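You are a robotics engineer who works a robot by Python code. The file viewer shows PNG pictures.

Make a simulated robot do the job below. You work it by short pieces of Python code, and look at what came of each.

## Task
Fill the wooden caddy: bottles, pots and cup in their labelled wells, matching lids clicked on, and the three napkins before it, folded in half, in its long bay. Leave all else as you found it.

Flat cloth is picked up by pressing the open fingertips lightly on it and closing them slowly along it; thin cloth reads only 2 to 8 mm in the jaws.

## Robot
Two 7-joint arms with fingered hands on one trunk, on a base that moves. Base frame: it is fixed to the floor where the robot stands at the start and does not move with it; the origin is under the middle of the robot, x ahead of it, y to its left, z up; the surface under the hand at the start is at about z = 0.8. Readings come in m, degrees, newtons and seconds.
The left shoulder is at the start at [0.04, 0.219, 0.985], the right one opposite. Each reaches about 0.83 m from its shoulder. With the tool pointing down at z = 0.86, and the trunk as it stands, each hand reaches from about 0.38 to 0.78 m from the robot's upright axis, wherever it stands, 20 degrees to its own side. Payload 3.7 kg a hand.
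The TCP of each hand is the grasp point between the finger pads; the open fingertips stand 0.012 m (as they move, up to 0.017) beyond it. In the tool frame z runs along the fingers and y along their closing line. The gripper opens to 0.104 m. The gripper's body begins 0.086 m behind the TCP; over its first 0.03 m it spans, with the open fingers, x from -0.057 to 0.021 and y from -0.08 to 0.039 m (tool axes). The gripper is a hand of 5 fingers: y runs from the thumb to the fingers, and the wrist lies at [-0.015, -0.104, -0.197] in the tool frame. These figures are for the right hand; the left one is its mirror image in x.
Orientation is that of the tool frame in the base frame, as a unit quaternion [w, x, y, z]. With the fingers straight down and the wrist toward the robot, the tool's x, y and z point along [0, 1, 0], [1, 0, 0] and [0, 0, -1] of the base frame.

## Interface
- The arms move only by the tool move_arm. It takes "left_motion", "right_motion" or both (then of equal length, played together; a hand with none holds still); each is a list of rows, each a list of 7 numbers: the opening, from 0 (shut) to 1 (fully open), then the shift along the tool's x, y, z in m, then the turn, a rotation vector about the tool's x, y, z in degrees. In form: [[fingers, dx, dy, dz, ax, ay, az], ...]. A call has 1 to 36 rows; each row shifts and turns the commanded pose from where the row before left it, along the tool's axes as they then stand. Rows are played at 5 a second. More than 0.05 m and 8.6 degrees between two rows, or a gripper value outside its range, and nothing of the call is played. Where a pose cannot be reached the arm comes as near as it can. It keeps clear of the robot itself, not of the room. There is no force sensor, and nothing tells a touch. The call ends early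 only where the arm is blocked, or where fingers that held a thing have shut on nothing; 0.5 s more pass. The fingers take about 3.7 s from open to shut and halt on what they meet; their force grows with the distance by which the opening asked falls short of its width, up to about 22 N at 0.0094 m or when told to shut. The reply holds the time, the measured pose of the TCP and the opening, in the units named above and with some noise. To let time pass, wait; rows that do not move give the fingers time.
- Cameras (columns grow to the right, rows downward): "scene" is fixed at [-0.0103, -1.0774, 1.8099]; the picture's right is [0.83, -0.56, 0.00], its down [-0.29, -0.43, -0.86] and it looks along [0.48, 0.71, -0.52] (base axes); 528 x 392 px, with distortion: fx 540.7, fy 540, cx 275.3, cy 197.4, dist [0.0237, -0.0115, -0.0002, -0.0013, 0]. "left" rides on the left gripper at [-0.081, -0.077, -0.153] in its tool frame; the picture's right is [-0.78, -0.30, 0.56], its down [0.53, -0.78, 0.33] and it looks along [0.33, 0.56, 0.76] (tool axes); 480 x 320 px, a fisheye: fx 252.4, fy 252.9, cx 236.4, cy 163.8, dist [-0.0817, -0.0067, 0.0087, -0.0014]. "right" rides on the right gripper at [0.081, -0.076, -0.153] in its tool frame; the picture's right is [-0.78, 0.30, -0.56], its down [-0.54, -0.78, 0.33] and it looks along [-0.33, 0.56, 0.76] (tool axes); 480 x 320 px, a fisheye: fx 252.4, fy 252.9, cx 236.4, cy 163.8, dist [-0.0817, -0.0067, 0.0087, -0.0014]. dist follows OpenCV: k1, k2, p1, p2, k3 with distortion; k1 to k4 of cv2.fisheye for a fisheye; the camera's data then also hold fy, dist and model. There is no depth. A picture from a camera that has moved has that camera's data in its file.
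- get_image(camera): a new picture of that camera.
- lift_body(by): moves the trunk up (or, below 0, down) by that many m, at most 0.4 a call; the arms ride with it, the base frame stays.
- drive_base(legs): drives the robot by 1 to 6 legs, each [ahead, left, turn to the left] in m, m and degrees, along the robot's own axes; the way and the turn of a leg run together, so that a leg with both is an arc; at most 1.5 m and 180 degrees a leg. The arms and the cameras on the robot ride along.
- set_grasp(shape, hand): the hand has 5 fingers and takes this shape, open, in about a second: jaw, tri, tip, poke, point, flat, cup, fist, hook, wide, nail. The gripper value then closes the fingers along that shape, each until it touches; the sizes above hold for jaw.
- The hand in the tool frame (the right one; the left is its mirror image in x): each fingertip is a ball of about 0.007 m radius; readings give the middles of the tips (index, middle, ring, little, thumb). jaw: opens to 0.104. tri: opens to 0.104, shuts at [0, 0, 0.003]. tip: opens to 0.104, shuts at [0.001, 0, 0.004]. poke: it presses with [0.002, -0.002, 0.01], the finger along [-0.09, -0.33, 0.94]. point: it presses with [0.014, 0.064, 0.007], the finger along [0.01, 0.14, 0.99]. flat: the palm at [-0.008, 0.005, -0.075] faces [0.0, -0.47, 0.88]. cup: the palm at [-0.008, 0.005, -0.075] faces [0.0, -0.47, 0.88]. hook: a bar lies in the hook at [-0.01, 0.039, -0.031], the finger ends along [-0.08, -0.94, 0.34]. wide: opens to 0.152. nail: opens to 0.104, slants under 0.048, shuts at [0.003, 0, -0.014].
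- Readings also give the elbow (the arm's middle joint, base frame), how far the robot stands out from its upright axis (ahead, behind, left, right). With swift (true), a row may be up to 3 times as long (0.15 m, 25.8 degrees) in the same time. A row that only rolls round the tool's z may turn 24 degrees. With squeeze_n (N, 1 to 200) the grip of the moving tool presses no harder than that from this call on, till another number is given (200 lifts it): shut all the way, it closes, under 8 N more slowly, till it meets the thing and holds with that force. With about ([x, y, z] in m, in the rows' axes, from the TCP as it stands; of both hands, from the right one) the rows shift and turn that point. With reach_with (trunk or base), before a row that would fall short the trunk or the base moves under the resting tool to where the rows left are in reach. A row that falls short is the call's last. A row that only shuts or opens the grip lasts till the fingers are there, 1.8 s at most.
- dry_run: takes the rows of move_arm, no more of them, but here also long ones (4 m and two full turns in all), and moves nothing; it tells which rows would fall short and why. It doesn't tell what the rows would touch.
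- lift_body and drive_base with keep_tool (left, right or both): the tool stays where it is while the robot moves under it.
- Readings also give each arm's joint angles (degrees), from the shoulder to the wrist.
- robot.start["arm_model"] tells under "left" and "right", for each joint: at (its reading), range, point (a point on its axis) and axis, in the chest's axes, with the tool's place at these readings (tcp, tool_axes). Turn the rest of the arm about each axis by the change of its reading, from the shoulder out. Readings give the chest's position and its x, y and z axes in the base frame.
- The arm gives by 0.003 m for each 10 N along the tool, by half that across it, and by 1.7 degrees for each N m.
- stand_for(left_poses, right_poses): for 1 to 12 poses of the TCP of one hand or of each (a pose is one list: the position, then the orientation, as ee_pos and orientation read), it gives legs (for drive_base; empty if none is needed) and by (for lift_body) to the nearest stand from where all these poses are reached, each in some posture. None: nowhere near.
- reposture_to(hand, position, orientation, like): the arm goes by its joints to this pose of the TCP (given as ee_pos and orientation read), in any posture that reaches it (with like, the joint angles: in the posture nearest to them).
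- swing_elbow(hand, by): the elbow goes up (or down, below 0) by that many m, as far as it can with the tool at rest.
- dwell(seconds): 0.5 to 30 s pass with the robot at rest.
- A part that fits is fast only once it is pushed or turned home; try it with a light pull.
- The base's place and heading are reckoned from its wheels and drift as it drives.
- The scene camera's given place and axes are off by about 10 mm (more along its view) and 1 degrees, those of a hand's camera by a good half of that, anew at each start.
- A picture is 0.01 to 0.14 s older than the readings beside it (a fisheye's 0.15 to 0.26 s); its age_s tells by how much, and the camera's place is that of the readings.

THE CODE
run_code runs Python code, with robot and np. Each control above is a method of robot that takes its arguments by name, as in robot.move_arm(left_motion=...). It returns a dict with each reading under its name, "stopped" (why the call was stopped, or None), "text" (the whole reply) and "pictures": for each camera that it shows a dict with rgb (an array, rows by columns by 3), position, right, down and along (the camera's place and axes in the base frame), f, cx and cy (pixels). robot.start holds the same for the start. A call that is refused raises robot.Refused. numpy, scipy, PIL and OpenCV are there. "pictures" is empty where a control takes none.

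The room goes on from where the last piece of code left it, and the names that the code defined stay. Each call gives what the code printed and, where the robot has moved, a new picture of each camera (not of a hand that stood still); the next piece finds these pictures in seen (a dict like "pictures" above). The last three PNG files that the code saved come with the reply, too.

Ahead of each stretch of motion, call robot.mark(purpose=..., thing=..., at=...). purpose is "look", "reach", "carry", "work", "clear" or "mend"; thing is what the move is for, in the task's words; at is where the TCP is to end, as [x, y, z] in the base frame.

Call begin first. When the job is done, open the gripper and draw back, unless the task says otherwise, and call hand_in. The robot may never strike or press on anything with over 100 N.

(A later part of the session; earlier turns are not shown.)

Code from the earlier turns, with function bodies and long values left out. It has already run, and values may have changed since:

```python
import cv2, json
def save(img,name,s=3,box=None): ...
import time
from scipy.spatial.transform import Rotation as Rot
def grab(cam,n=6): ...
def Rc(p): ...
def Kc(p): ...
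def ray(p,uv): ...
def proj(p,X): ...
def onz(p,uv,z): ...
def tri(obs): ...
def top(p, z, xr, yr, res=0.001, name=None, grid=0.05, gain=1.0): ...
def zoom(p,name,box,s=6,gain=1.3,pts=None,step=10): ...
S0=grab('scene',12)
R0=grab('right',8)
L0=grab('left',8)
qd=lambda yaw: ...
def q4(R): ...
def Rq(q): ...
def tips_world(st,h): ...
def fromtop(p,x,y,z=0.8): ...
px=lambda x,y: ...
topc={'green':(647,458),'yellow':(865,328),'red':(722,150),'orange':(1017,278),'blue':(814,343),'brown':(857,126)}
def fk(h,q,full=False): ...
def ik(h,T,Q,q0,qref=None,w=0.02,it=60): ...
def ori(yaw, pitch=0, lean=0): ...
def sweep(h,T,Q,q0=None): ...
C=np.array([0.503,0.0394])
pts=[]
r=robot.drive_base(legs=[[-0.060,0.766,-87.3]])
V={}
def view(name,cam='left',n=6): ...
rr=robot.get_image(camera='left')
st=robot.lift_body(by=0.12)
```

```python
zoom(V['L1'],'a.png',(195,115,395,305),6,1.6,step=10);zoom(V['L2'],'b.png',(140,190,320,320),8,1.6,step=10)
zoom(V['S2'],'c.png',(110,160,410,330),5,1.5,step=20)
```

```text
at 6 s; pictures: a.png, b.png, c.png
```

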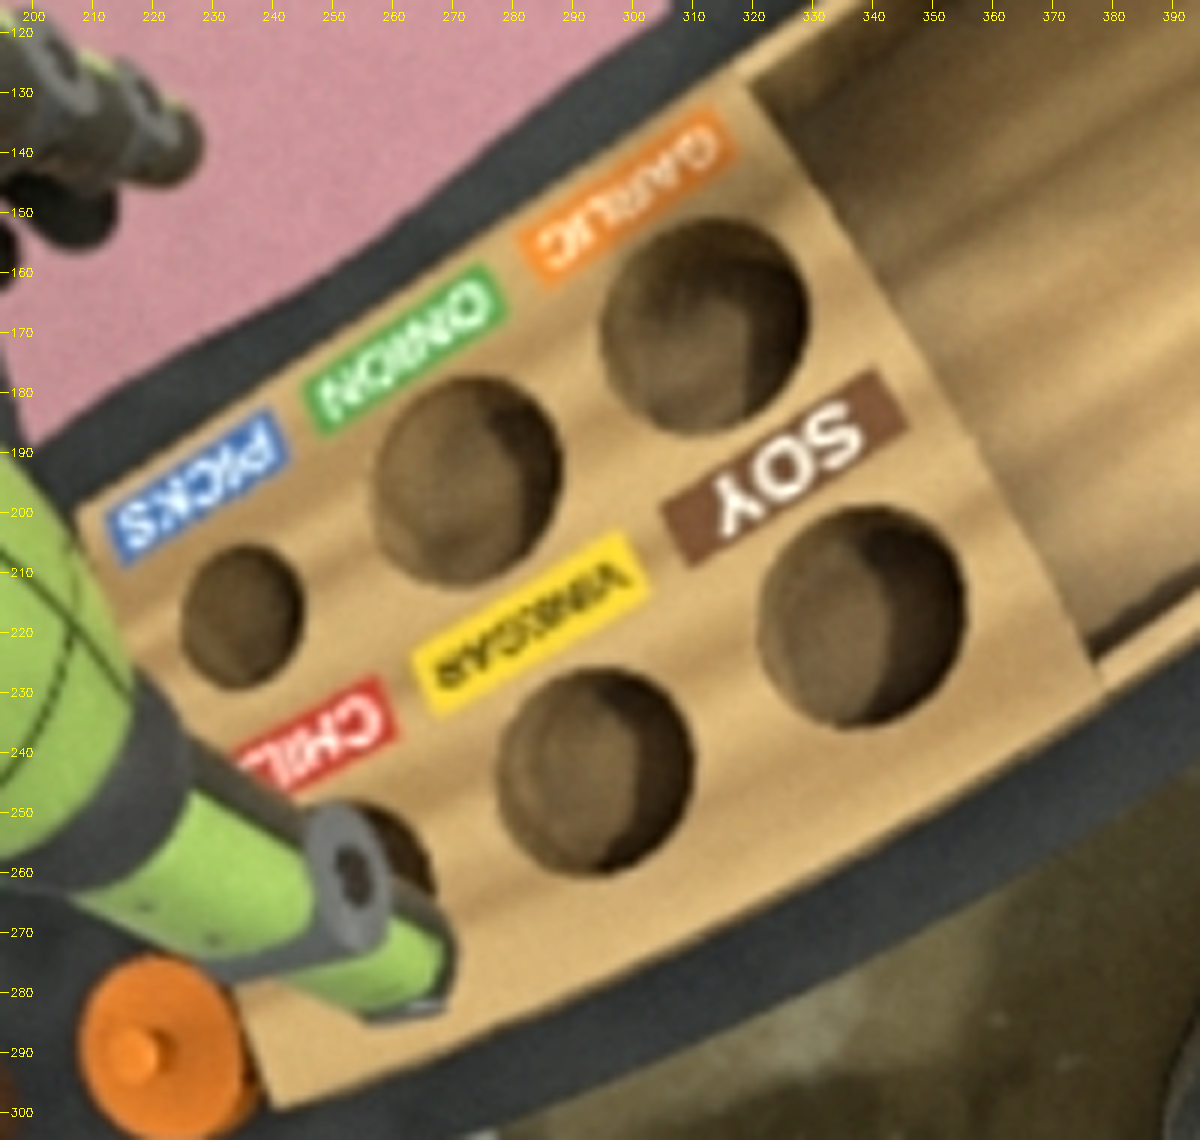

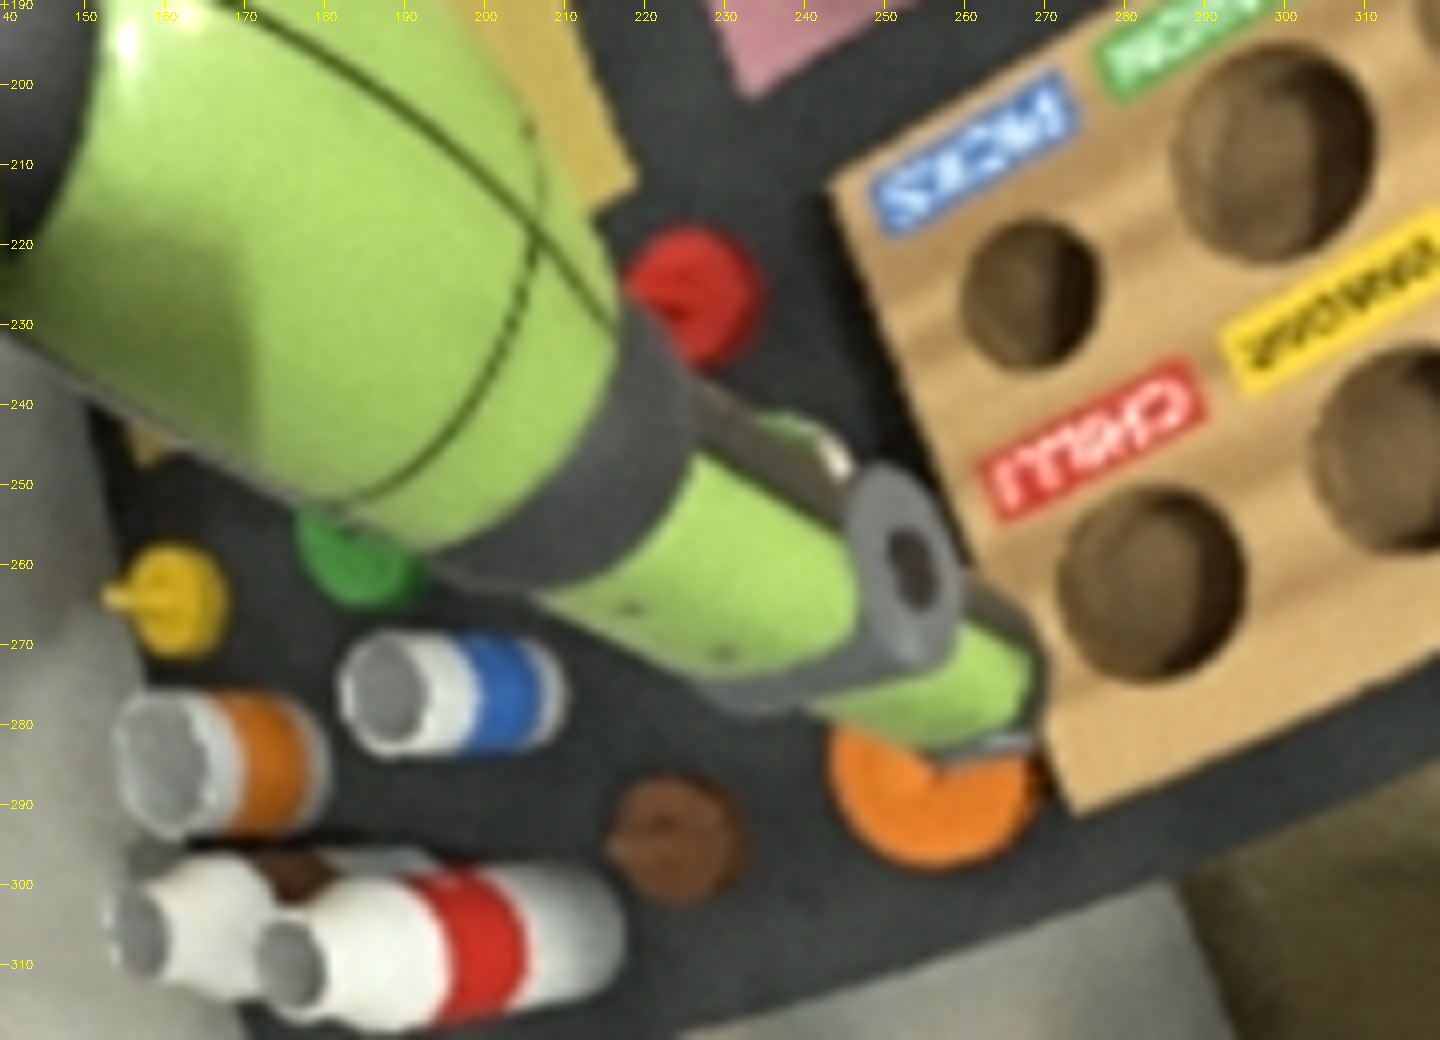

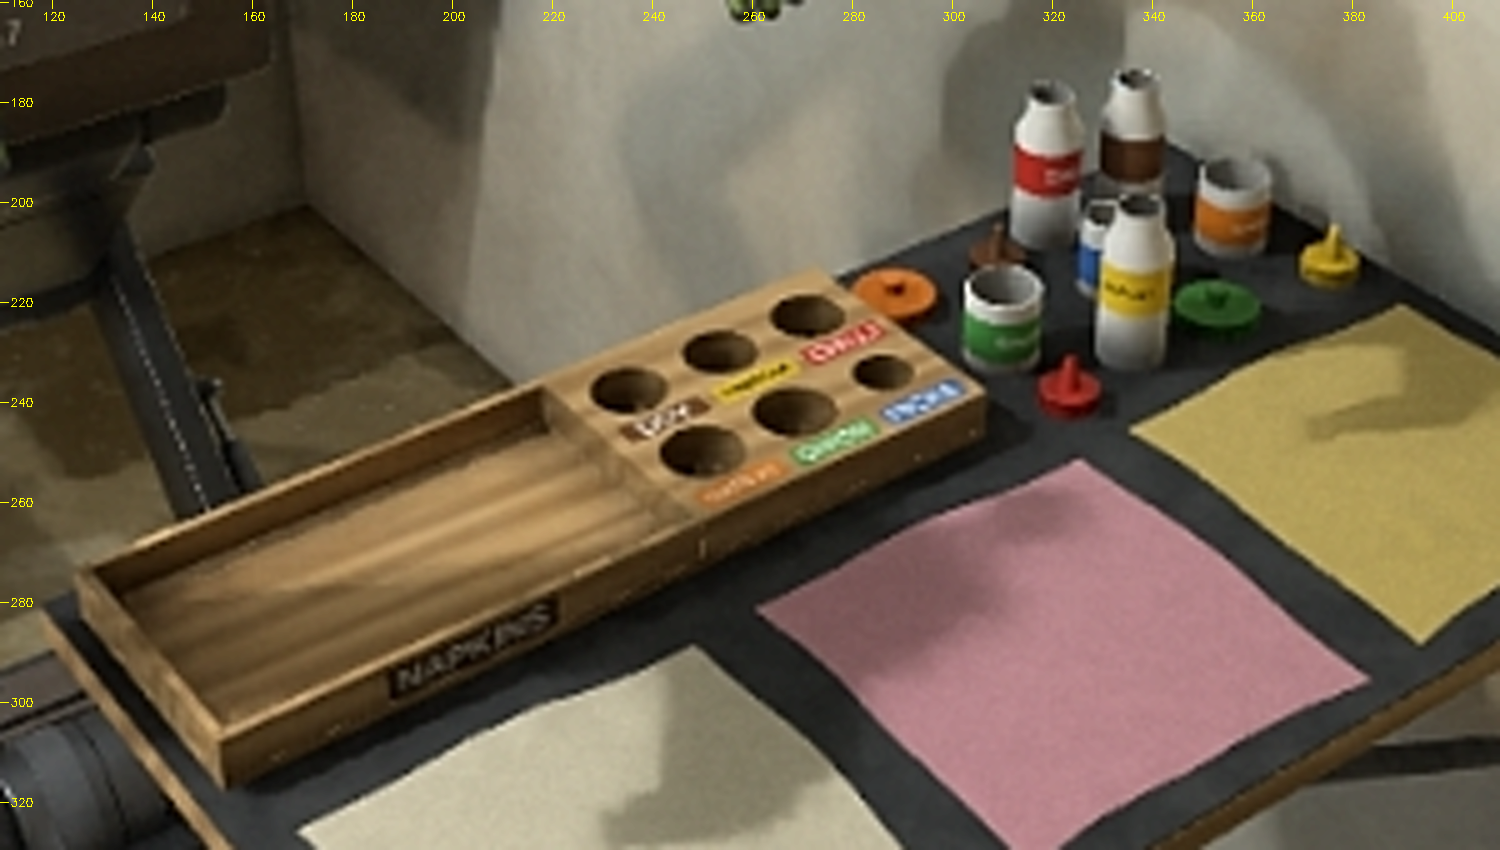

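```python
from scipy.optimize import least_squares
from scipy.ndimage import map_coordinates
for n,p,c in [('L0',L0,'left'),('R0',R0,'right')]:
    s=robot.start;p['T']=np.array(s[c+'_ee_pos']);p['Q']=Rq(s[c+'_orientation']).as_matrix();p['tips']=np.array(s[c+'_fingertips']);p['q']=np.array(s[c+'_joint angles']);p['cam']=c;p['stand']=0;V[n]=p
for n in ('L1','L2','R1','R2'): V[n]['stand']=1
A3=lambda x,y:((x+.5)/3-.5,(y+.5)/3-.5)
A5=lambda x,y:(110+(x+.5)/5-.5,160+(y+.5)/5-.5)
PO={} # point observations (view,name)->uv
for v,d in {'L1':dict(bSE=(808,107),bNE=(981,302),bNW=(1248,117),pSW=(769,140),pNW=(922,348),pNE=(601,570),cSW=(1312,112),cSE=(624,602),cNE=(720,899)),
 'L2':dict(bSE=(870,194),bNE=(1023,391),bNW=(1253,225),bSW=(1067,66),pSW=(834,222),pNW=(976,429),pNE=(701,607),yNW=(658,637),cSW=(1306,230),cSE=(730,637),cNE=(823,876)),
 'R2':dict(pSE=(184,27),pSW=(326,110),pNW=(149,276),pNE=(20,165),bSE=(358,127),bSW=(556,258),bNW=(418,461),bNE=(184,296),cSW=(417,511),cNW=(308,746)),
 'R0':dict(bNE=(397,384),bNW=(209,764),bSE=(724,587),bSW=(616,941),pNW=(423,330),pNE=(575,137),pSE=(799,298),pSW=(734,528),yNW=(588,109),yNE=(672,24),ySW=(803,268),cSW=(113,742),cSE=(522,94)),
 'L0':dict(bNE=(1240,158),pNW=(1190,122),cNW=(1255,786),cNE=(765,119)),
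 'S2':dict(bNE=(748,867),bSE=(912,1028),pNW=(783,847),pNE=(978,756),pSE=(1152,888),pSW=(949,1001),yNW=(1007,738),yNE=(1171,662),ySE=(1349,772),ySW=(1182,866))}.items():
    for k,xy in d.items(): PO[v,k]=np.array(A3(*xy))
for k,xy in dict(bNW=(297,831),cSW=(221,742),cNW=(76,569),cSE=(986,390),cNE=(817,266)).items(): PO['S2',k]=np.array(A5(*xy))
TIPO={'L0':{0:(221,138.5),1:(207.5,149.5),2:(191,157),4:(261.5,275)},'R0':{0:(238.5,143),1:(253.5,153),2:(270.5,163),4:(193,284)}}
CO={} # circle edge observations (view,name)->uv array
PAR={};PRI={}
def par(n,v,sig=None,mu=None):
    PAR[n]=np.atleast_1d(np.array(v,float))
    if sig is not None: PRI[n]=(PAR[n].copy() if mu is None else np.array(mu,float),np.array(sig,float)*np.ones(len(PAR[n])))
d2r=np.pi/180
par('scene',np.zeros(6),[.01,.01,.015,.015,.015,.015]);par('left',np.zeros(6),[.006]*3+[.01]*3);par('right',np.zeros(6),[.006]*3+[.01]*3)
par('dqleft',np.zeros(7),0.2*d2r);par('dqright',np.zeros(7),0.2*d2r)
par('stand0',np.zeros(3),[.02,.02,.03]);par('zt',0.81,0.05);par('zc',0.85,0.05)
STANDS={0:(0,0,-0.1),1:(0.4433,0.5313,-87.2)}
def toolerr(h,q,heading,P=None):
    P=P or PAR
    t,R,p,a=fk(h,q,True);Rb=Rot.from_euler('z',heading,degrees=True).as_matrix()
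    return np.cross(a,t-p)@Rb.T,a@Rb.T
def cam(n,P=None):
    P=P or PAR;p=V[n] if isinstance(n,str) else n;c=p['cam'];x=P[c]
    if 'R0' not in p: p['R0']=Rc(p)
    R=p['R0'];pos=p['position']+R@x[:3];R=R@cv2.Rodrigues(x[3:])[0]
    if c!='scene':
        if 'Jv' not in p: p['Jv'],p['Jw']=toolerr(c,p['q'],STANDS[p['stand']][2])
        e=P.get('v'+n,np.zeros(6)) if isinstance(n,str) else np.zeros(6)
        dt=e[:3]+P['dq'+c]@p['Jv'];dR=cv2.Rodrigues(e[3:]+P['dq'+c]@p['Jw'])[0]
        pos=p['T']+dt+dR@(pos-p['T']);R=dR@R
        k='stand%d'%p['stand']
        if k in P:
            s=P[k];o=np.array([*STANDS[p['stand']][:2],0]);dR=cv2.Rodrigues(np.array([0,0,s[2]]))[0];pos=o+[s[0],s[1],0]+dR@(pos-o);R=dR@R
    q=dict(p);q['position']=pos;q['right'],q['down'],q['along']=R.T;return q
def camtool(n,P=None):
    # the camera in its own tool frame (mount correction only)
    P=P or PAR;p=V[n];x=P[p['cam']];R=Rc(p);pos=p['position']+R@x[:3];R=R@cv2.Rodrigues(x[3:])[0]
    q=dict(p);q['position']=p['Q'].T@(pos-p['T']);q['right'],q['down'],q['along']=(p['Q'].T@R).T;return q
def LM(k,P=None):
    P=P or PAR;x=P[k]
    if len(x)==2: return np.r_[x,P['zc'] if k[0]=='c' else P['zt']+0.002]
    return x
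def CIRC(k,P=None):
    P=P or PAR;x=P[k]
    if k[0]=='w': return np.r_[x[:2],P['zc']],x[2]
    return x[:3],x[3]
def resid(P,detail=False):
    cs={};out=[];info={}
    for (v,k),uv in PO.items():
        if v not in cs: cs[v]=cam(v,P)
        e=proj(cs[v],LM(k,P))[0]-uv;out.append(e/0.5);info[v,k]=e
    for (v,k),uv in CO.items():
        if v not in cs: cs[v]=cam(v,P)
        c,r=CIRC(k,P);X=onz(cs[v],uv,c[2]);d=X-c;d/=np.linalg.norm(d,axis=1,keepdims=True)
        u0=proj(cs[v],c+d*r);tg=proj(cs[v],c+d*r+np.cross([0,0,1],d)*1e-4)-u0;tg/=np.linalg.norm(tg,axis=1,keepdims=True)
        e=np.cross(tg,uv-u0);out.append(e/0.8);info[v,k]=np.array([e.mean(),e.std()])
    for v,d in TIPO.items():
        c=camtool(v,P)
        for i,uv in d.items(): e=proj(c,V[v]['tips'][i])[0]-uv;out.append(e/4);info[v,i]=e
    for k,(mu,s) in PRI.items(): out.append((P[k]-mu)/s)
    return info if detail else np.concatenate(out)
def solve(keys=None,show=True):
    keys=keys or list(PAR);sz=np.cumsum([0]+[len(PAR[k]) for k in keys])
    def un(x): P=dict(PAR);P.update({k:x[sz[i]:sz[i+1]] for i,k in enumerate(keys)});return P
    r=least_squares(lambda x:resid(un(x)),np.concatenate([PAR[k] for k in keys]),x_scale=0.003,loss='soft_l1',max_nfev=12)
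    PAR.update(un(r.x.copy()));sd=np.sqrt(np.diag(np.linalg.pinv(r.jac.T@r.jac)))
    global SD;SD={k:sd[sz[i]:sz[i+1]] for i,k in enumerate(keys)}
    if show:
        print('cost',r.cost,len(r.fun))
        for k in keys: print(k,PAR[k],'+-',SD[k])
for v in ('L0','L1','L2','R0','R2','R1'): par('v'+v,np.zeros(6),[.0007]*3+[.0015]*3)
for (v,k),uv in PO.items():
    if k not in PAR: par(k,onz(V[v],uv,0.85 if k[0]=='c' else 0.81)[0,:2])
t0=time.time();solve();print(time.time()-t0)
for k,e in resid(PAR,True).items(): print(k,np.round(e,1),end='; ')
```

```text
cost 52.247318259239165 213
scene [ 0.0104 -0.0026  0.0075  0.0027  0.0003 -0.0078] +- [0.0101 0.0068 0.0114 0.004  0.0062 0.0046]
left [ 0.0005  0.0031 -0.0023 -0.0031  0.007  -0.0006] +- [0.002  0.0027 0.0035 0.0066 0.0058 0.0066]
right [ 0.0087  0.0012  0.0046 -0.0061  0.0043  0.0033] +- [0.0022 0.0024 0.0037 0.0071 0.006  0.0073]
dqleft [-0.001  -0.0008  0.0003 -0.0024  0.0024  0.0016  0.0013] +- [0.0035 0.0034 0.0033 0.0042 0.0043 0.0038 0.0037]
dqright [-0.0011  0.0016 -0.0024 -0.0038 -0.002  -0.0013  0.0024] +- [0.0035 0.0038 0.0043 0.0054 0.004  0.0037 0.0044]
stand0 [0.0117 0.001  0.0097] +- [0.0034 0.0037 0.003 ]
zt [0.8075] +- [0.0051]
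zc [0.8434] +- [0.0049]
vL0 [-0.     -0.0002  0.0003 -0.0003 -0.0003  0.0001] +- [0.0007 0.0007 0.0007 0.0015 0.0015 0.0014]
vL1 [ 0.0003 -0.0001  0.0004 -0.     -0.0004  0.0001] +- [0.0006 0.0006 0.0008 0.0014 0.0014 0.0013]
vL2 [-0.0003 -0.0001 -0.0007  0.0009  0.0006 -0.0003] +- [0.0007 0.0006 0.001  0.0017 0.0015 0.0013]
vR0 [ 0.0001 -0.0004 -0.     -0.      0.0001  0.0006] +- [0.0007 0.0008 0.0007 0.0015 0.0014 0.0016]
vR2 [-0.     -0.0002 -0.     -0.      0.     -0.0018] +- [0.0007 0.0007 0.0007 0.0014 0.0014 0.0025]
vR1 [-0.  0.  0.  0. -0.  0.] +- [0.0007 0.0007 0.0007 0.0015 0.0015 0.0015]
bSE [ 0.6075 -0.3203] +- [0.0036 0.0047]
bNE [ 0.598  -0.0716] +- [0.0028 0.0031]
bNW [ 0.3523 -0.0831] +- [0.0026 0.0033]
pSW [ 0.6505 -0.313 ] +- [0.0037 0.0047]
pNW [ 0.6411 -0.0654] +- [0.0029 0.0032]
pNE [ 0.8855 -0.054 ] +- [0.0045 0.0038]
cSW [ 0.3332 -0.0364] +- [0.0026 0.0031]
cSE [ 0.8499 -0.0034] +- [0.0043 0.0035]
cNE [0.8406 0.1723] +- [0.004  0.0031]
bSW [ 0.3627 -0.3317] +- [0.0036 0.0048]
yNW [ 0.93   -0.0472] +- [0.0049 0.004 ]
pSE [ 0.8925 -0.3036] +- [0.0058 0.0054]
cNW [0.3218 0.1414] +- [0.0026 0.0027]
yNE [ 1.1718 -0.0381] +- [0.0074 0.0055]
ySW [ 0.9385 -0.2974] +- [0.0066 0.0061]
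ySE [ 1.1711 -0.2952] +- [0.0328 0.0279]
4.3523948192596436
('L1', 'bSE') [0.4 0.3]; ('L1', 'bNE') [-0.7 -0.3]; ('L1', 'bNW') [ 0.3 -0.2]; ('L1', 'pSW') [-0.1  0.2]; ('L1', 'pNW') [ 0.  -0.1]; ('L1', 'pNE') [-0.3 -0.4]; ('L1', 'cSW') [-0.1  0.1]; ('L1', 'cSE') [-0.2  0.1]; ('L1', 'cNE') [0.1 0.3]; ('L2', 'bSE') [ 0.1 -0.1]; ('L2', 'bNE') [-0.3  0.1]; ('L2', 'bNW') [-0.1 -0.1]; ('L2', 'bSW') [-0.   0.7]; ('L2', 'pSW') [0.3 0.4]; ('L2', 'pNW') [-0.1  0.1]; ('L2', 'pNE') [ 0.  -0.4]; ('L2', 'yNW') [0.3 0.1]; ('L2', 'cSW') [ 0.2 -0.4]; ('L2', 'cSE') [1.1 0.1]; ('L2', 'cNE') [-0.2 -0.8]; ('R2', 'pSE') [1.8 0.4]; ('R2', 'pSW') [0.1 0.3]; ('R2', 'pNW') [ 0.3 -0.5]; ('R2', 'pNE') [-0.1 -0.5]; ('R2', 'bSE') [0.6 0.1]; ('R2', 'bSW') [-0.  -0.2]; ('R2', 'bNW') [0.  0.4]; ('R2', 'bNE') [ 0.3 -0.1]; ('R2', 'cSW') [0.1 0.2]; ('R2', 'cNW') [-0.4 -0.2]; ('R0', 'bNE') [-1.1  0.1]; ('R0', 'bNW') [-1.3 -0.1]; ('R0', 'bSE') [-0.1 -0. ]; ('R0', 'bSW') [-0.5  0.3]; ('R0', 'pNW') [-0.3 -0.1]; ('R0', 'pNE') [-0.6 -0.7]; ('R0', 'pSE') [0.9 1.3]; ('R0', 'pSW') [-0.1  0.3]; ('R0', 'yNW') [0.4 0. ]; ('R0', 'yNE') [0.7 0.3]; ('R0', 'ySW') [1.3 0.1]; ('R0', 'cSW') [-1.  -0.3]; ('R0', 'cSE') [ 0.3 -0.2]; ('L0', 'bNE') [ 0.1 -0.3]; ('L0', 'pNW') [-0.   0.3]; ('L0', 'cNW') [0.2 0.1]; ('L0', 'cNE') [-0.2 -0.3]; ('S2', 'bNE') [ 0.1 -0.3]; ('S2', 'bSE') [ 1.2 -0.2]; ('S2', 'pNW') [ 0.2 -0.4]; ('S2', 'pNE') [ 0.2 -0.4]; ('S2', 'pSE') [0.7 0.2]; ('S2', 'pSW') [0.8 0. ]; ('S2', 'yNW') [ 0.3 -0.2]; ('S2', 'yNE') [-0.1  0.4]; ('S2', 'ySE') [1.  3.2]; ('S2', 'ySW') [1.2 0.2]; ('S2', 'bNW') [0.5 0. ]; ('S2', 'cSW') [-0.   0.2]; ('S2', 'cNW') [-0.3 -0.2]; ('S2', 'cSE') [0.3 0.4]; ('S2', 'cNE') [-0.   0.4]; ('L0', 0) [0.1 6.2]; ('L0', 1) [1.2 6.4]; ('L0', 2) [0.1 5.6]; ('L0', 4) [-0.8  1.9]; ('R0', 0) [0.8 5.4]; ('R0',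 1) [-0.2  5.3]; ('R0', 2) [-0.2  3.9]; ('R0', 4) [3.3 0.9];
at 6 s; pictures: none, as the robot has not moved
```

```python
def imgf(p): return p.get('rgbf',p['rgb'].astype(np.float32))
def edge_search(p,u0,nrm,half=3.0,sign=0,w=None,minc=6):
    # u0: Nx2, nrm: Nx2 unit; sign: +1 brighter along nrm; w: colour weights
    im=imgf(p);s=np.arange(-half-1,half+1.01,0.2);tg=np.c_[-nrm[:,1],nrm[:,0]];prof=0
    for o in (-0.6,0,0.6):
        xy=u0[:,None,:]+s[None,:,None]*nrm[:,None,:]+o*tg[:,None,:]
        prof=prof+np.stack([map_coordinates(im[...,c],[xy[...,1],xy[...,0]],order=3,mode='nearest') for c in range(3)],-1)/3
    g=(prof[:,8:]-prof[:,:-8]);sm=s[4:-4]
    if sign==0 and w is None: G=np.linalg.norm(g,axis=-1)
    else: G=(g@np.array(w if w is not None else [.4,.5,.1]))*(sign or 1)
    i=np.clip(G.argmax(1),1,len(sm)-2);ar=np.arange(len(i));a,b,c=G[ar,i-1],G[ar,i],G[ar,i+1]
    off=sm[i]+0.2*np.clip(0.5*(a-c)/np.minimum(a-2*b+c,-1e-9),-1,1)
    ok=(b>minc)&(np.abs(off)<half-0.1)&(u0[:,0]>2)&(u0[:,1]>2)&(u0[:,0]<im.shape[1]-3)&(u0[:,1]<im.shape[0]-3)
    return u0+off[:,None]*nrm,ok,b
def circ_pts(c,r,ang): return np.array(c)+r*np.c_[np.cos(ang),np.sin(ang),0*ang]
def circ_edges(p,c,r,ang=None,half=3,sign=0,w=None,mask=None,minc=6):
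    ang=np.arange(0,360,12)*d2r if ang is None else np.array(ang)*d2r
    u0=proj(p,circ_pts(c,r,ang));tg=proj(p,circ_pts(c,r,ang+0.01))-u0;n=np.c_[-tg[:,1],tg[:,0]];n/=np.linalg.norm(n,axis=1,keepdims=True)
    n*=np.sign(np.sum(n*(proj(p,circ_pts(c,r*1.05,ang))-u0),1))[:,None]
    u,ok,b=edge_search(p,u0,n,half,sign,w,minc)
    if mask is not None: ok&=~mask(u0)
    return u[ok]
def fitcirc(p,u,z,c,r,fixr=False):
    X=onz(p,u,z)[:,:2]
    f=lambda x:np.linalg.norm(X-x[:2],axis=1)-(r if fixr else x[2])
    s=least_squares(f,np.r_[c[:2],r],loss='cauchy',f_scale=0.0004,x_scale=0.001)
    return np.r_[s.x[:2],z],(r if fixr else s.x[2]),s.fun
def findcirc(p,c,r,half=3,fixr=False,thr=0.0008,**k):
    c=np.array(c,float)
    for h in (half,min(half,2),1.5):
        u=circ_edges(p,c,r,half=h,**k)
        if len(u)<6: return None
        c,r,e=fitcirc(p,u,c[2],c,r,fixr)
    return c,r,u[np.abs(e)<thr],e
c2=cam('L2');zc=PAR['zc'][0]
for k,xy,r_ in [('wsoy',(1049,678),.024),('wvin',(949,738),.024),('wchi',(852,789),.024),('wgar',(991,567),.026),('woni',(897,627),.026),('wpic',(806,679),.019)]:
    par(k,np.r_[onz(c2,A3(*xy),zc)[0,:2],r_])
WELLS=['wsoy','wvin','wchi','wgar','woni','wpic']
def addwells(v,ws=WELLS,half=3,**kw):
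    p=cam(v)
    for k in ws:
        c,r_=CIRC(k);o=findcirc(p,c,r_,half,sign=1,thr=0.0008 if p['cam']!='scene' else 0.002,**kw)
        if o is None: print(v,k,'none');continue
        CO[v,k]=o[2];print(v,k,o[0],round(o[1],4),len(o[2]),round(np.median(np.abs(o[3]))*1000,2))
addwells('L2');addwells('L1',[w for w in WELLS if w!='wchi']);addwells('L0');addwells('R0');addwells('S2')
def solve(keys=None,show=True,it=8):
    keys=keys or list(PAR);sz=np.cumsum([0]+[len(PAR[k]) for k in keys])
    def un(x): P=dict(PAR);P.update({k:x[sz[i]:sz[i+1]].copy() for i,k in enumerate(keys)});return P
    x=np.concatenate([PAR[k] for k in keys]);f=lambda x:resid(un(x))
    for i in range(it):
        r0=f(x)
        if i<2: J=np.array([(f(x+1e-6*e)-r0)/1e-6 for e in np.eye(len(x))]).T
        w=1/np.sqrt(np.maximum(1,np.abs(r0)/2));H=(J*w[:,None]).T@(J*w[:,None])+1e-3*np.eye(len(x));x=x-np.linalg.solve(H,J.T@(r0*w*w))
    PAR.update(un(x));sd=np.sqrt(np.diag(np.linalg.inv(H)))
    global SD;SD={k:sd[sz[i]:sz[i+1]] for i,k in enumerate(keys)}
    print('cost',np.sum(f(x)**2)/2,len(r0))
    if show:
        for k in (keys if show is True else show): print(k,PAR[k],'+-',SD.get(k))
t0=time.time();solve(show=['scene','left','right','dqleft','stand0','zt','zc']+WELLS);print(time.time()-t0)
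for k,e in resid(PAR,True).items(): print(k,np.round(e,1),end='; ')
```

```text
L2 wsoy [0.6671 0.1172 0.8434] 0.024 28 0.11
L2 wvin [0.7358 0.1216 0.8434] 0.0241 30 0.1
L2 wchi [0.8046 0.1258 0.8434] 0.0242 30 0.13
L2 wgar [0.6724 0.0386 0.8434] 0.026 27 0.17
L2 woni [0.741  0.0429 0.8434] 0.0261 30 0.27
L2 wpic [0.8097 0.0474 0.8434] 0.019 30 0.16
L1 wsoy [0.6661 0.1167 0.8434] 0.0241 30 0.11
L1 wvin [0.7346 0.1212 0.8434] 0.0241 30 0.14
L1 wgar [0.6714 0.0383 0.8434] 0.0261 30 0.14
L1 woni [0.7398 0.0427 0.8434] 0.0261 27 0.14
L1 wpic [0.8083 0.0471 0.8434] 0.0192 30 0.09
L0 wsoy [0.668  0.1182 0.8434] 0.024 30 0.13
L0 wvin [0.7368 0.1222 0.8434] 0.0241 30 0.11
L0 wchi [0.8054 0.1262 0.8434] 0.0239 30 0.16
L0 wgar [0.6727 0.0399 0.8434] 0.0261 30 0.15
L0 woni [0.7413 0.0437 0.8434] 0.0261 29 0.18
L0 wpic [0.8101 0.0479 0.8434] 0.0189 30 0.12
R0 wsoy [0.6673 0.1161 0.8434] 0.0238 30 0.19
R0 wvin [0.7354 0.1203 0.8434] 0.0238 30 0.11
R0 wchi [0.8032 0.1245 0.8434] 0.0236 28 0.28
R0 wgar [0.6721 0.0377 0.8434] 0.0258 30 0.13
R0 woni [0.7403 0.0422 0.8434] 0.0257 29 0.11
R0 wpic [0.8079 0.0467 0.8434] 0.0187 29 0.19
S2 wsoy [0.6666 0.12   0.8434] 0.024 30 0.27
S2 wvin [0.7351 0.1239 0.8434] 0.0238 30 0.19
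S2 wchi [0.8037 0.1283 0.8434] 0.024 30 0.29
S2 wgar [0.6716 0.0411 0.8434] 0.026 29 0.19
S2 woni [0.7395 0.0452 0.8434] 0.0258 30 0.29
S2 wpic [0.8081 0.0494 0.8434] 0.019 30 0.15
cost 43.08351661862284 1069
scene [ 0.014  -0.0063 -0.0135 -0.0014  0.0003 -0.01  ] +- [0.0065 0.0051 0.0087 0.0026 0.0041 0.0033]
left [ 0.0002  0.0064 -0.0004 -0.0042  0.0107 -0.0032] +- [0.0017 0.0017 0.0029 0.0051 0.0043 0.0058]
right [ 0.0078  0.0036  0.0051 -0.0102  0.0087  0.0098] +- [0.0017 0.0017 0.0029 0.0054 0.0045 0.0058]
dqleft [-0.0005 -0.0008  0.0003 -0.0002  0.0013  0.0011  0.0006] +- [0.0032 0.0032 0.0033 0.0032 0.0032 0.0033 0.0033]
stand0 [0.0108 0.0002 0.0111] +- [0.0026 0.0029 0.0019]
zt [0.799] +- [0.0039]
zc [0.8365] +- [0.0036]
wsoy [0.6689 0.1188 0.0243] +- [0.0021 0.002  0.0002]
wvin [0.7383 0.1232 0.0243] +- [0.0024 0.0022 0.0002]
wchi [0.8078 0.1274 0.0243] +- [0.0027 0.0024 0.0002]
wgar [0.6741 0.0394 0.0264] +- [0.0021 0.0022 0.0002]
woni [0.7434 0.0438 0.0264] +- [0.0023 0.0023 0.0002]
wpic [0.8127 0.0482 0.0193] +- [0.0026 0.0025 0.0002]
4.335877418518066
('L1', 'bSE') [0.4 0.3]; ('L1', 'bNE') [-0.5 -0.4]; ('L1', 'bNW') [ 0.1 -0.2]; ('L1', 'pSW') [-0.1  0.1]; ('L1', 'pNW') [ 0.2 -0.3]; ('L1', 'pNE') [-0.2 -0.6]; ('L1', 'cSW') [-0.2 -0.1]; ('L1', 'cSE') [-0.3 -0.1]; ('L1', 'cNE') [0.4 0.1]; ('L2', 'bSE') [-0.  -0.1]; ('L2', 'bNE') [-0.4  0.2]; ('L2', 'bNW') [-0.2 -0.1]; ('L2', 'bSW') [0.1 0.5]; ('L2', 'pSW') [0.  0.4]; ('L2', 'pNW') [-0.3  0.2]; ('L2', 'pNE') [-0.4 -0.3]; ('L2', 'yNW') [-0.1  0.3]; ('L2', 'cSW') [ 0.3 -0.5]; ('L2', 'cSE') [0.5 0.3]; ('L2', 'cNE') [-0.5 -0.5]; ('R2', 'pSE') [0.3 0.4]; ('R2', 'pSW') [-0.2  0.3]; ('R2', 'pNW') [ 0.  -0.4]; ('R2', 'pNE') [-0.6 -0.5]; ('R2', 'bSE') [0.3 0.1]; ('R2', 'bSW') [0. 0.]; ('R2', 'bNW') [0.1 0.3]; ('R2', 'bNE')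 [0.1 0.1]; ('R2', 'cSW') [0.1 0.1]; ('R2', 'cNW') [ 0.2 -0.3]; ('R0', 'bNE') [-0.5  0.4]; ('R0', 'bNW') [ 0.  -0.1]; ('R0', 'bSE') [-0.1 -0.2]; ('R0', 'bSW') [0.2 0.1]; ('R0', 'pNW') [0.2 0.2]; ('R0', 'pNE') [-0.7 -0.3]; ('R0', 'pSE') [-0.   0.1]; ('R0', 'pSW') [-0.   0.2]; ('R0', 'yNW') [0.2 0.5]; ('R0', 'yNE') [0.1 0.1]; ('R0', 'ySW') [ 0.2 -0.2]; ('R0', 'cSW') [ 0.2 -0.4]; ('R0', 'cSE') [0.3 0. ]; ('L0', 'bNE') [-0.3  0. ]; ('L0', 'pNW') [-0.4  0.5]; ('L0', 'cNW') [-0.1 -0.1]; ('L0', 'cNE') [-0.7 -0.3]; ('S2', 'bNE') [-0.4 -0.2]; ('S2', 'bSE') [0.4 0.1]; ('S2', 'pNW') [-0.2 -0.3]; ('S2', 'pNE') [-0.3 -0.3]; ('S2', 'pSE') [ 0.2 -0.4]; ('S2', 'pSW') [0.1 0.4]; ('S2', 'yNW') [-0.2 -0.1]; ('S2', 'yNE') [-0.1 -0.2]; ('S2', 'ySE') [-0.  0.]; ('S2', 'ySW') [-0.2  0.1]; ('S2', 'bNW') [0.2 0. ]; ('S2', 'cSW') [-0.3 -0.2]; ('S2', 'cNW') [-0.4 -0.5]; ('S2', 'cSE') [-0.2  0.1]; ('S2', 'cNE') [-0.5  0.1]; ('L2', 'wsoy') [-0.   0.1]; ('L2', 'wvin') [0.  0.1]; ('L2', 'wchi') [0.1 0.1]; ('L2', 'wgar') [-0.1  0.2]; ('L2', 'woni') [-0.   0.2]; ('L2', 'wpic') [-0.   0.1]; ('L1', 'wsoy') [0.  0.2]; ('L1', 'wvin') [0.  0.1]; ('L1', 'wgar') [0.1 0.2]; ('L1', 'woni') [0.1 0.1]; ('L1', 'wpic') [0.1 0.1]; ('L0', 'wsoy') [-0.   0.2]; ('L0', 'wvin') [0.  0.1]; ('L0', 'wchi') [-0.   0.1]; ('L0', 'wgar') [0.  0.2]; ('L0', 'woni') [0.  0.1]; ('L0', 'wpic') [-0.   0.1]; ('R0', 'wsoy') [-0.1  0.1]; ('R0', 'wvin') [-0.1  0.1]; ('R0', 'wchi') [-0.1  0.1]; ('R0', 'wgar') [-0.   0.1]; ('R0', 'woni') [-0.1  0.1]; ('R0', 'wpic') [-0.1  0.1]; ('S2', 'wsoy') [0.  0.1]; ('S2', 'wvin') [-0.   0.1]; ('S2', 'wchi') [0.  0.1]; ('S2', 'wgar') [-0.   0.1]; ('S2', 'woni') [-0.   0.1]; ('S2', 'wpic') [0.  0.1]; ('L0', 0) [-0.6  1.9]; ('L0', 1) [0.5 2.3]; ('L0', 2) [-0.9  1.6]; ('L0', 4) [-1.1 -1.2]; ('R0', 0) [0.6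 1.6]; ('R0', 1) [-0.3  1.5]; ('R0', 2) [-0.2 -0. ]; ('R0', 4) [ 4.  -2.3];
at 6 s; pictures: none, as the robot has not moved
```

```python
c2=cam('L2');cs=cam('S2');c1=cam('L1');ZT=PAR['zt'][0];ZC=PAR['zc'][0]
B8=lambda x,y:(140+(x+.5)/8-.5,190+(y+.5)/8-.5)
for k,l in dict(red=(290,962),brown=(138,937),orange=(160,762),blue=(388,692)).items():
    print(k,tri([(c2,B8(*l)),(cs,px(*topc[k]))]))
print('yellow',onz(cs,px(*topc['yellow']),0.912),'green',onz(cs,px(*topc['green']),0.851))
for k,l,s_ in [('ycap tip',(110,597),(1172,358)),('bcap tip',(617,838),(638,356)),('ycap disc',(172,600),(1167,418)),('bcap disc',(668,840),(636,404)),('rcap disc',(688,296),(751,622)),('olid',(932,768),(472,466)),('glid',(356,545),(987,484))]:
    print(k,tri([(c2,B8(*l)),(cs,px(*s_))]))
print('wall',onz(cs,[(461.5,256),(343,187)],ZT),onz(c2,[B8(95,420),B8(150,680),B8(245,1030)],ZT))
for k in ['cSW','cNW','cSE','cNE','bNW','bNE','bSW','bSE','pNW','pNE','pSW','pSE','yNW','yNE','ySW','ySE']: print(k,PAR[k],end=' ')
```

```text
red (array([1.0335, 0.1665, 0.9153]), [array([-0.3,  0. ]), array([-0.1,  0.1])])
brown (array([1.0965, 0.152 , 0.9149]), [array([-0.2,  0. ]), array([-0.1,  0.1])])
orange (array([1.1393, 0.0886, 0.8558]), [array([-0.2,  0. ]), array([-0.1,  0.1])])
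blue (array([1.0259, 0.0892, 0.8602]), [array([-0.3,  0. ]), array([-0.2,  0.2])])
yellow [[0.9961 0.024  0.912 ]] green [[0.9231 0.0685 0.851 ]]
ycap tip (array([1.1703, 0.0216, 0.8386]), [array([-0.4,  0. ]), array([-0.2,  0.3])])
bcap tip (array([0.976 , 0.1461, 0.8404]), [array([-0.7,  0.1]), array([-0.3,  0.3])])
ycap disc (array([1.1707, 0.0204, 0.8088]), [array([-0.2,  0. ]), array([-0.1,  0.2])])
bcap disc (array([0.9785, 0.1485, 0.8142]), [array([-0.5,  0. ]), array([-0.2,  0.2])])
rcap disc (array([ 0.9232, -0.003 ,  0.811 ]), [array([-0.2,  0. ]), array([-0.1,  0.1])])
olid (array([0.8924, 0.1501, 0.812 ]), [array([-0.7,  0.1]), array([-0.4,  0.3])])
glid (array([1.0739, 0.026 , 0.8073]), [array([ 0.1, -0. ]), array([ 0., -0.])])
wall [[ 1.2326 -0.303   0.799 ]
 [ 1.1997  0.2276  0.799 ]] [[ 1.2077 -0.063   0.799 ]
 [ 1.203   0.0438  0.799 ]
 [ 1.1965  0.1841  0.799 ]]
cSW [ 0.3308 -0.037 ] cNW [0.3188 0.1425] cSE [ 0.8549 -0.0033] cNE [0.8447 0.1747] bNW [ 0.35   -0.0848] bNE [ 0.5992 -0.0729] bSW [ 0.3592 -0.3371] bSE [ 0.6088 -0.3253] pNW [ 0.643  -0.0666] pNE [ 0.8911 -0.0549] pSW [ 0.6526 -0.3182] pSE [ 0.9016 -0.3058] yNW [ 0.9363 -0.0479] yNE [ 1.186  -0.0366] ySW [ 0.9449 -0.2997] ySE [ 1.1945 -0.2874]
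at 6 s; pictures: none, as the robot has not moved
```

```python
from scipy.spatial.transform import Slerp
CMD={};GR={'left':1.0,'right':1.0}
def meas(h): return np.array(st[h+'_ee_pos']),Rq(st[h+'_orientation']).as_matrix()
def sync(h): CMD[h]=meas(h)
def dense(h,wps,blend=0.05):
    P=[CMD[h][0]]+[np.array(w[0],float) for w in wps];Rs=[CMD[h][1]]
    for w in wps: Rs.append(Rs[-1] if len(w)<2 or w[1] is None else w[1])
    n=len(P)-1;sl=Slerp(range(n+1),Rot.from_matrix(np.array(Rs)))
    s=np.linspace(0,n,200*n+1);X=np.array([np.interp(s,range(n+1),np.array(P)[:,i]) for i in range(3)]).T
    for k in range(1,n):
        la=np.linalg.norm(P[k]-P[k-1]);lb=np.linalg.norm(P[k+1]-P[k]);b=blend[k-1] if np.iterable(blend) else blend
        if min(la,lb)<1e-4 or b<=0: continue
        fa=min(.5,b/la);fb=min(.5,b/lb);m=(s>=k-fa)&(s<=k+fb);t=np.where(s[m]<k,.5*(s[m]-k+fa)/fa,.5+.5*(s[m]-k)/fb)[:,None]
        X[m]=(1-t)**2*(P[k]+fa*(P[k-1]-P[k]))+2*t*(1-t)*P[k]+t**2*(P[k]+fb*(P[k+1]-P[k]))
    return s,X,sl
def plan(W,v=0.042,w=7.5,blend=0.05,acc=0.016,v0=0.008,v1=0.004):
    # W: {hand:[(pos,R,grip),...]}; v: m per row (one number or one per segment)
    ds={h:dense(h,W[h],blend) for h in W};s=list(ds.values())[0][0]
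    dl=np.max([np.linalg.norm(np.diff(d[1],axis=0),axis=1) for d in ds.values()],0)
    da=np.max([np.degrees((d[2](s[:-1]).inv()*d[2](s[1:])).magnitude()) for d in ds.values()],0)
    de=np.maximum(np.maximum(dl,da*0.042/w),1e-7);L=np.r_[0,np.cumsum(de)]
    vv=np.array(v,float)[np.minimum(s[:-1].astype(int),len(v)-1)] if np.iterable(v) else np.full(len(de),v)
    vv=np.minimum(0.042,vv*de/np.maximum(dl,1e-9))
    for i in range(len(vv)): vv[i]=min(vv[i],np.sqrt((vv[i-1] if i else v0)**2+2*acc*de[i]))
    for i in range(len(vv)-1,-1,-1): vv[i]=min(vv[i],np.sqrt((vv[i+1] if i<len(vv)-1 else v1)**2+2*acc*de[i]))
    T=np.r_[0,np.cumsum(de/vv)];N=max(1,int(np.ceil(T[-1])));si=np.interp(np.linspace(0,T[-1],N+1)[1:],T,s);si[-1]=s[-1]
    out={}
    for h,(s_,X,sl) in ds.items():
        G=[GR[h]]
        for w_ in W[h]: G.append(G[-1] if len(w_)<3 or w_[2] is None else w_[2])
        out[h]=[(np.array([np.interp(x,s,X[:,i]) for i in range(3)]),sl(x).as_matrix(),G[int(np.ceil(x-1e-9))]) for x in si]
    return out
def rows_of(h,poses):
    p,R=CMD[h];rows=[]
    for q,Q,g in poses:
        rows.append([float(g)]+[float(x) for x in R.T@(q-p)]+[float(x) for x in Rot.from_matrix(R.T@Q).as_rotvec(degrees=True)]);p,R=q,Q
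    return rows
def brief(r,hs=('left',)):
    print('t',r['time'],'stopped',r['stopped'],{k:r[k] for k in r if k not in st0keys})
    for h in hs:
        p,R=meas(h);print(h,p,'err mm',np.round((p-CMD[h][0])*1000,1),'deg',np.round(Rot.from_matrix(R@CMD[h][1].T).as_rotvec(degrees=True),2),'w',r[h+'_width'],'elbow',r[h+'_elbow'],'q',r[h+'_joint angles'])
st0keys=set(robot.start.keys())
def play(ps,dry=False,**kw):
    global st
    n=len(list(ps.values())[0])
    for i in range(0,n,36):
        a={h+'_motion':rows_of(h,ps[h][i:i+36]) for h in ps}
        if dry:
            print(n,'rows:',robot.dry_run(**a)['text']);return
        st=robot.move_arm(**a,**kw)
        for h in ps: CMD[h]=ps[h][i:i+36][-1][:2];GR[h]=ps[h][i:i+36][-1][2]
        if st['stopped']: print(st['text']);break
    brief(st,tuple(ps));return st
def go(wps,h='left',dry=False,sq=None,**k):
    return play(plan({h:wps},**k),dry,**({} if sq is None else {'squeeze_n':sq}))
def grip(g,n=1,h='left',sq=None):
    return play({h:[(CMD[h][0],CMD[h][1],g)]*n},**({} if sq is None else {'squeeze_n':sq}))
def vw(name,c='left',n=6):
    p=view(name,c,n)
    if c!='scene': p['stand']=STAND;par('v'+name,np.zeros(6),[.0007]*3+[.0015]*3)
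    return cam(name)
STAND=1
robot.mark(purpose="reach",thing="soy bottle",at=[1.096,0.152,0.875])
st=robot.set_grasp(shape='tri',hand='left');print(st['left_fingertips'],st['left_width'])
sync('left');sync('right')
wp=[((1.094,0.152,1.02),ori(-87),0.68),((1.094,0.152,0.955),None,None)]
go(wp,dry=True)
```

```text
[[-0.0079, 0.0575, 0.0025], [0.0087, 0.0586, 0.0038], [0.0245, -0.0085, -0.0495], [0.0359, -0.0097, -0.055], [-0.0001, -0.0589, 0.0016]] 0.102
13 rows: every row is in reach
left fingertips at the last pose, as now bent (base frame): [[1.089, 0.094, 0.954], [1.106, 0.094, 0.953], [1.118, 0.162, 1.007], [1.129, 0.164, 1.012], [1.09, 0.211, 0.955]]
at 7 s; pictures: scene
```

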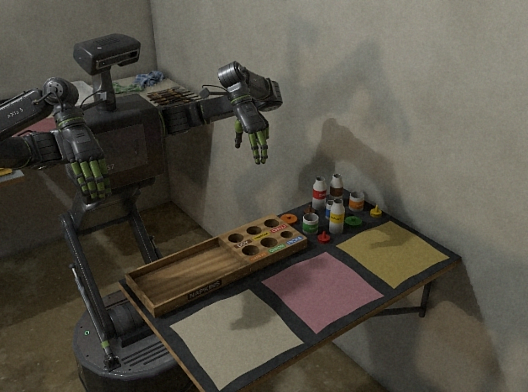

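```python
go(wp,blend=0.07)
c=vw('L3');zoom(V['L3'],'a.png',(0,0,480,320),3,1.5,proj(c,[[1.0965,0.152,0.915],[1.0335,0.1665,0.915],[1.1393,0.0886,0.8558],[1.0259,0.0892,0.86],[1.1703,0.0216,0.8386]]),20)
print(st['left_fingertips'])
```

```text
t 11.0 stopped None {"left joints allow a turn about the tool's z of": [60.0, -170.0]}
left [1.0939 0.1525 0.9579] err mm [-0.1  0.5  2.9] deg [-0.23 -0.12  0.09] w 0.0705 elbow [0.9771, 0.5209, 1.11] q [87.4, 94.8, -77.8, 76.3, 100.0, -64.0, -20.2]
[[-0.0088, 0.0425, 0.004], [0.009, 0.0414, 0.0031], [0.0255, -0.0078, -0.0549], [0.0368, -0.0081, -0.0611], [0.0006, -0.0429, 0.0027]]
at 11 s; pictures: scene, left, a.png
```

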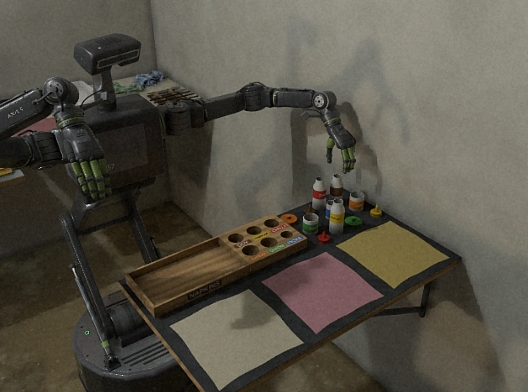

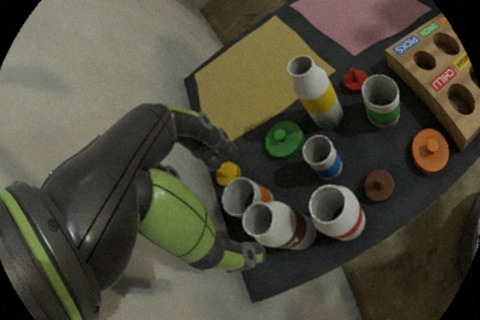

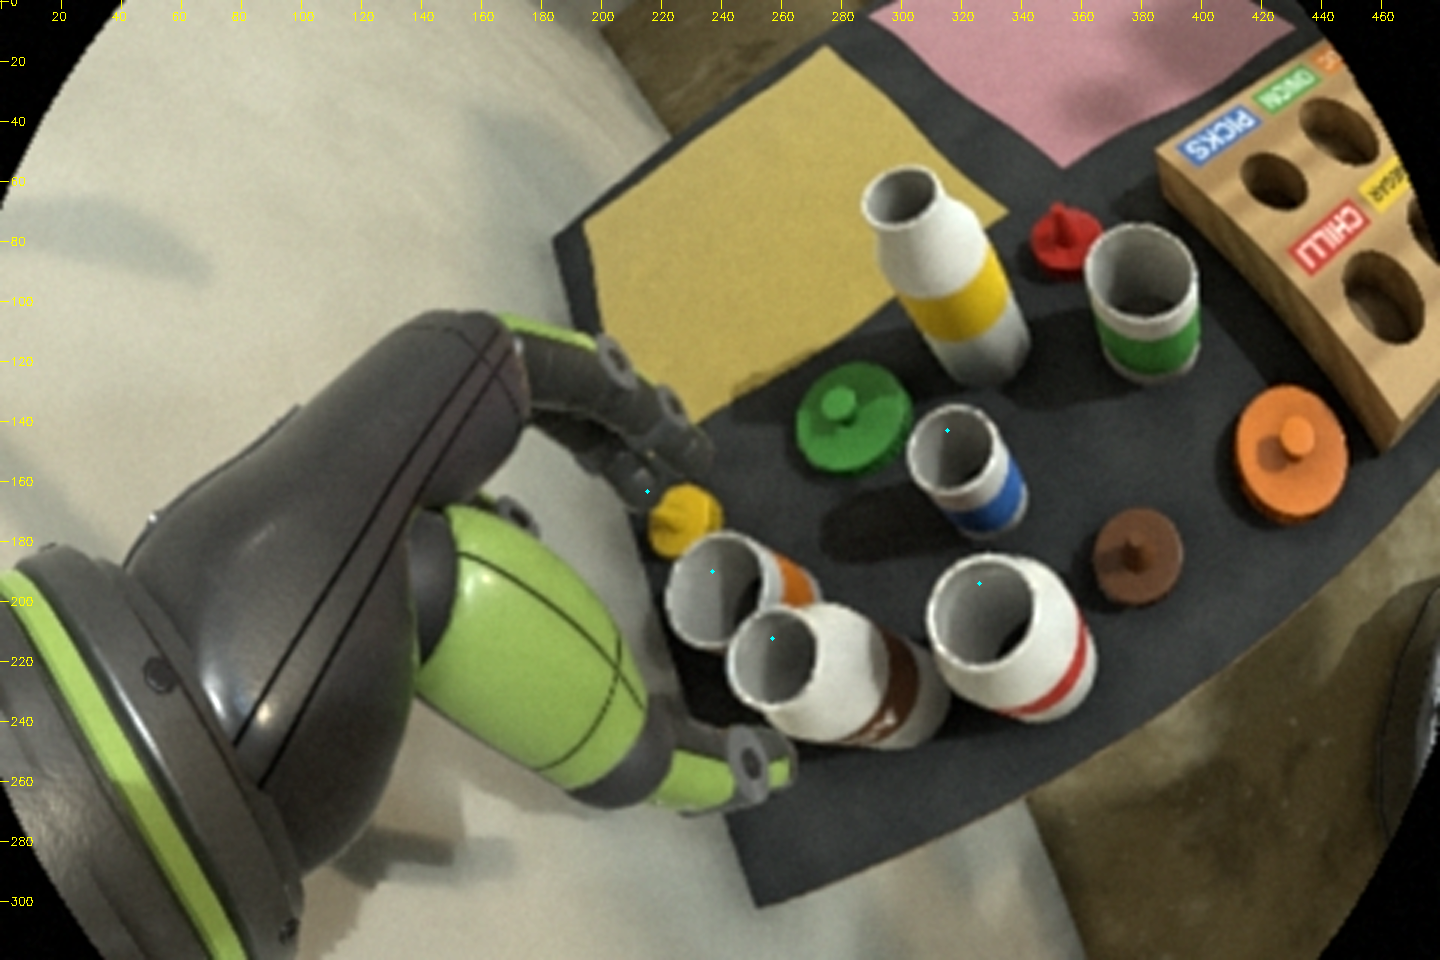

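```python
def mount(n): p=V[n];return p['Q'].T@(p['position']-p['T']),Rot.from_matrix(p['Q'].T@Rc(p)).as_rotvec(degrees=True)
for n in ('L0','L1','L2','L3'): print(mount(n))
for k,xy in dict(ySW=(827,44),ySE=(581,222),yNW=(1009,211),pNE=(1063,169),pSE=(867,17),pNW=(1296,29),cSE=(1157,147),cNE=(1397,421)).items(): PO['L3',k]=np.array(A3(*xy))
for k,p_,a,b,s_ in [('ored',(1.0335,0.1665,0.915),(984,610),(290,962),'red'),('obrown',(1.0965,0.152,0.915),(774,656),(138,937),'brown'),('oorange',(1.139,0.0886,0.856),(717,590),(160,762),'orange'),('oblue',(1.026,0.089,0.86),(954,449),(388,692),'blue'),('oyellow',(0.996,0.024,0.915),(904,196),None,'yellow'),('ogreen',(0.923,0.068,0.855),(1141,274),None,'green')]:
    par(k,p_);PO['L3',k]=np.array(A3(*a));PO['S2',k]=np.array(px(*topc[s_]))
    if b: PO['L2',k]=np.array(B8(*b))
OB=['obrown','oyellow','ored','ogreen','oorange','oblue']
solve(show=False);addwells('L3',['wpic','wchi','woni']);solve(show=['scene','left','dqleft','stand0','zt','zc','vL1','vL2','vL3']+WELLS+OB)
for k,e in resid(PAR,True).items():
    if k[0] in('L3',) or isinstance(k[1],int) or k[1][0]=='o': print(k,np.round(e,1),end='; ')
```

```text
(array([-0.081 , -0.0764, -0.1534]), array([ -38.6653,  -38.4656, -143.6979]))
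(array([-0.0815, -0.0772, -0.1534]), array([ -38.7543,  -38.5498, -143.7494]))
(array([-0.0818, -0.0773, -0.1533]), array([ -38.7597,  -38.5097, -143.6603]))
(array([-0.0814, -0.0771, -0.1532]), array([ -38.6629,  -38.4565, -143.6912]))
cost 51.16994126582703 1123
L3 wpic [0.8114 0.0504 0.8359] 0.0194 30 0.08
L3 wchi [0.8055 0.1302 0.8359] 0.0246 30 0.1
L3 woni [0.7412 0.0454 0.8359] 0.0264 29 0.12
cost 53.67312649801622 1212
scene [ 0.02   -0.0073 -0.0132 -0.0019 -0.0044 -0.0131] +- [0.0059 0.0047 0.0058 0.0025 0.0035 0.0026]
left [ 0.0012  0.0054  0.0003 -0.0131  0.0048 -0.0104] +- [0.0016 0.0016 0.0028 0.0034 0.0031 0.0045]
dqleft [ 0.0011 -0.0033  0.0016  0.0014  0.0058  0.0023  0.0016] +- [0.0032 0.003  0.0031 0.0029 0.0017 0.0023 0.0033]
stand0 [0.0099 0.0012 0.0113] +- [0.0025 0.0027 0.0019]
zt [0.7983] +- [0.0029]
zc [0.8361] +- [0.0028]
vL1 [ 0.0009  0.0007  0.0002  0.0004 -0.0004 -0.0004] +- [0.0005 0.0005 0.0005 0.0013 0.0013 0.0012]
vL2 [-0.0005  0.0001 -0.0002  0.0008  0.0004  0.0001] +- [0.0005 0.0005 0.0006 0.0013 0.0013 0.0011]
vL3 [-0.0001 -0.0005 -0.0001 -0.0003 -0.      0.0006] +- [0.0007 0.0007 0.0006 0.0014 0.0014 0.0013]
wsoy [0.6675 0.12   0.0243] +- [0.0017 0.0019 0.0002]
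wvin [0.737  0.1249 0.0243] +- [0.0018 0.002  0.0002]
wchi [0.8065 0.1297 0.0244] +- [0.0018 0.0021 0.0002]
wgar [0.6732 0.0406 0.0264] +- [0.0017 0.002  0.0002]
woni [0.7426 0.0454 0.0264] +- [0.0018 0.0021 0.0002]
wpic [0.812  0.0503 0.0193] +- [0.0019 0.0022 0.0002]
obrown [1.0957 0.1551 0.9152] +- [0.0025 0.0028 0.0031]
oyellow [0.9909 0.0232 0.9147] +- [0.0022 0.0029 0.003 ]
ored [1.0334 0.1704 0.9141] +- [0.0022 0.0026 0.003 ]
ogreen [0.9187 0.0668 0.8542] +- [0.0021 0.0026 0.0031]
oorange [1.1397 0.0937 0.8541] +- [0.0027 0.003  0.0033]
oblue [1.0258 0.0931 0.8589] +- [0.0022 0.0027 0.0031]
('L3', 'ySW') [-0.  -0.1]; ('L3', 'ySE') [0.3 0.2]; ('L3', 'yNW') [-0.1  0. ]; ('L3', 'pNE') [ 0.1 -0.3]; ('L3', 'pSE') [ 0.1 -0.2]; ('L3', 'pNW') [-0.  -0.2]; ('L3', 'cSE') [-0.1  0.5]; ('L3', 'cNE') [ 0.6 -0.1]; ('L3', 'ored') [ 0. -0.]; ('S2', 'ored') [0.1 0.2]; ('L2', 'ored') [-0.1  0.1]; ('L3', 'obrown') [0.2 0.1]; ('S2', 'obrown') [ 0.1 -0. ]; ('L2', 'obrown') [-0.4 -0.4]; ('L3', 'oorange') [-0.2 -0.2]; ('S2', 'oorange') [-0.1  0.2]; ('L2', 'oorange') [0.2 0.4]; ('L3', 'oblue') [-0.1 -0.1]; ('S2', 'oblue') [-0.1  0.2]; ('L2', 'oblue') [-0.1  0.2]; ('L3', 'oyellow') [-0.1  0. ]; ('S2', 'oyellow') [-0.3  0.1]; ('L3', 'ogreen') [-0.  0.]; ('S2', 'ogreen') [-0.1  0. ]; ('L3', 'wpic') [0.  0.1]; ('L3', 'wchi') [0.1 0.2]; ('L3', 'woni') [-0.   0.1]; ('L0', 0) [-0.1  0.7]; ('L0', 1) [0.8 1. ]; ('L0', 2) [-0.5  0.2]; ('L0', 4) [-2.  -1.4]; ('R0', 0) [0.3 1.5]; ('R0', 1) [-0.6  1.6]; ('R0', 2) [-0.4  0.2]; ('R0', 4) [ 2.3 -1.6];
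at 11 s; pictures: none, as the robot has not moved
```

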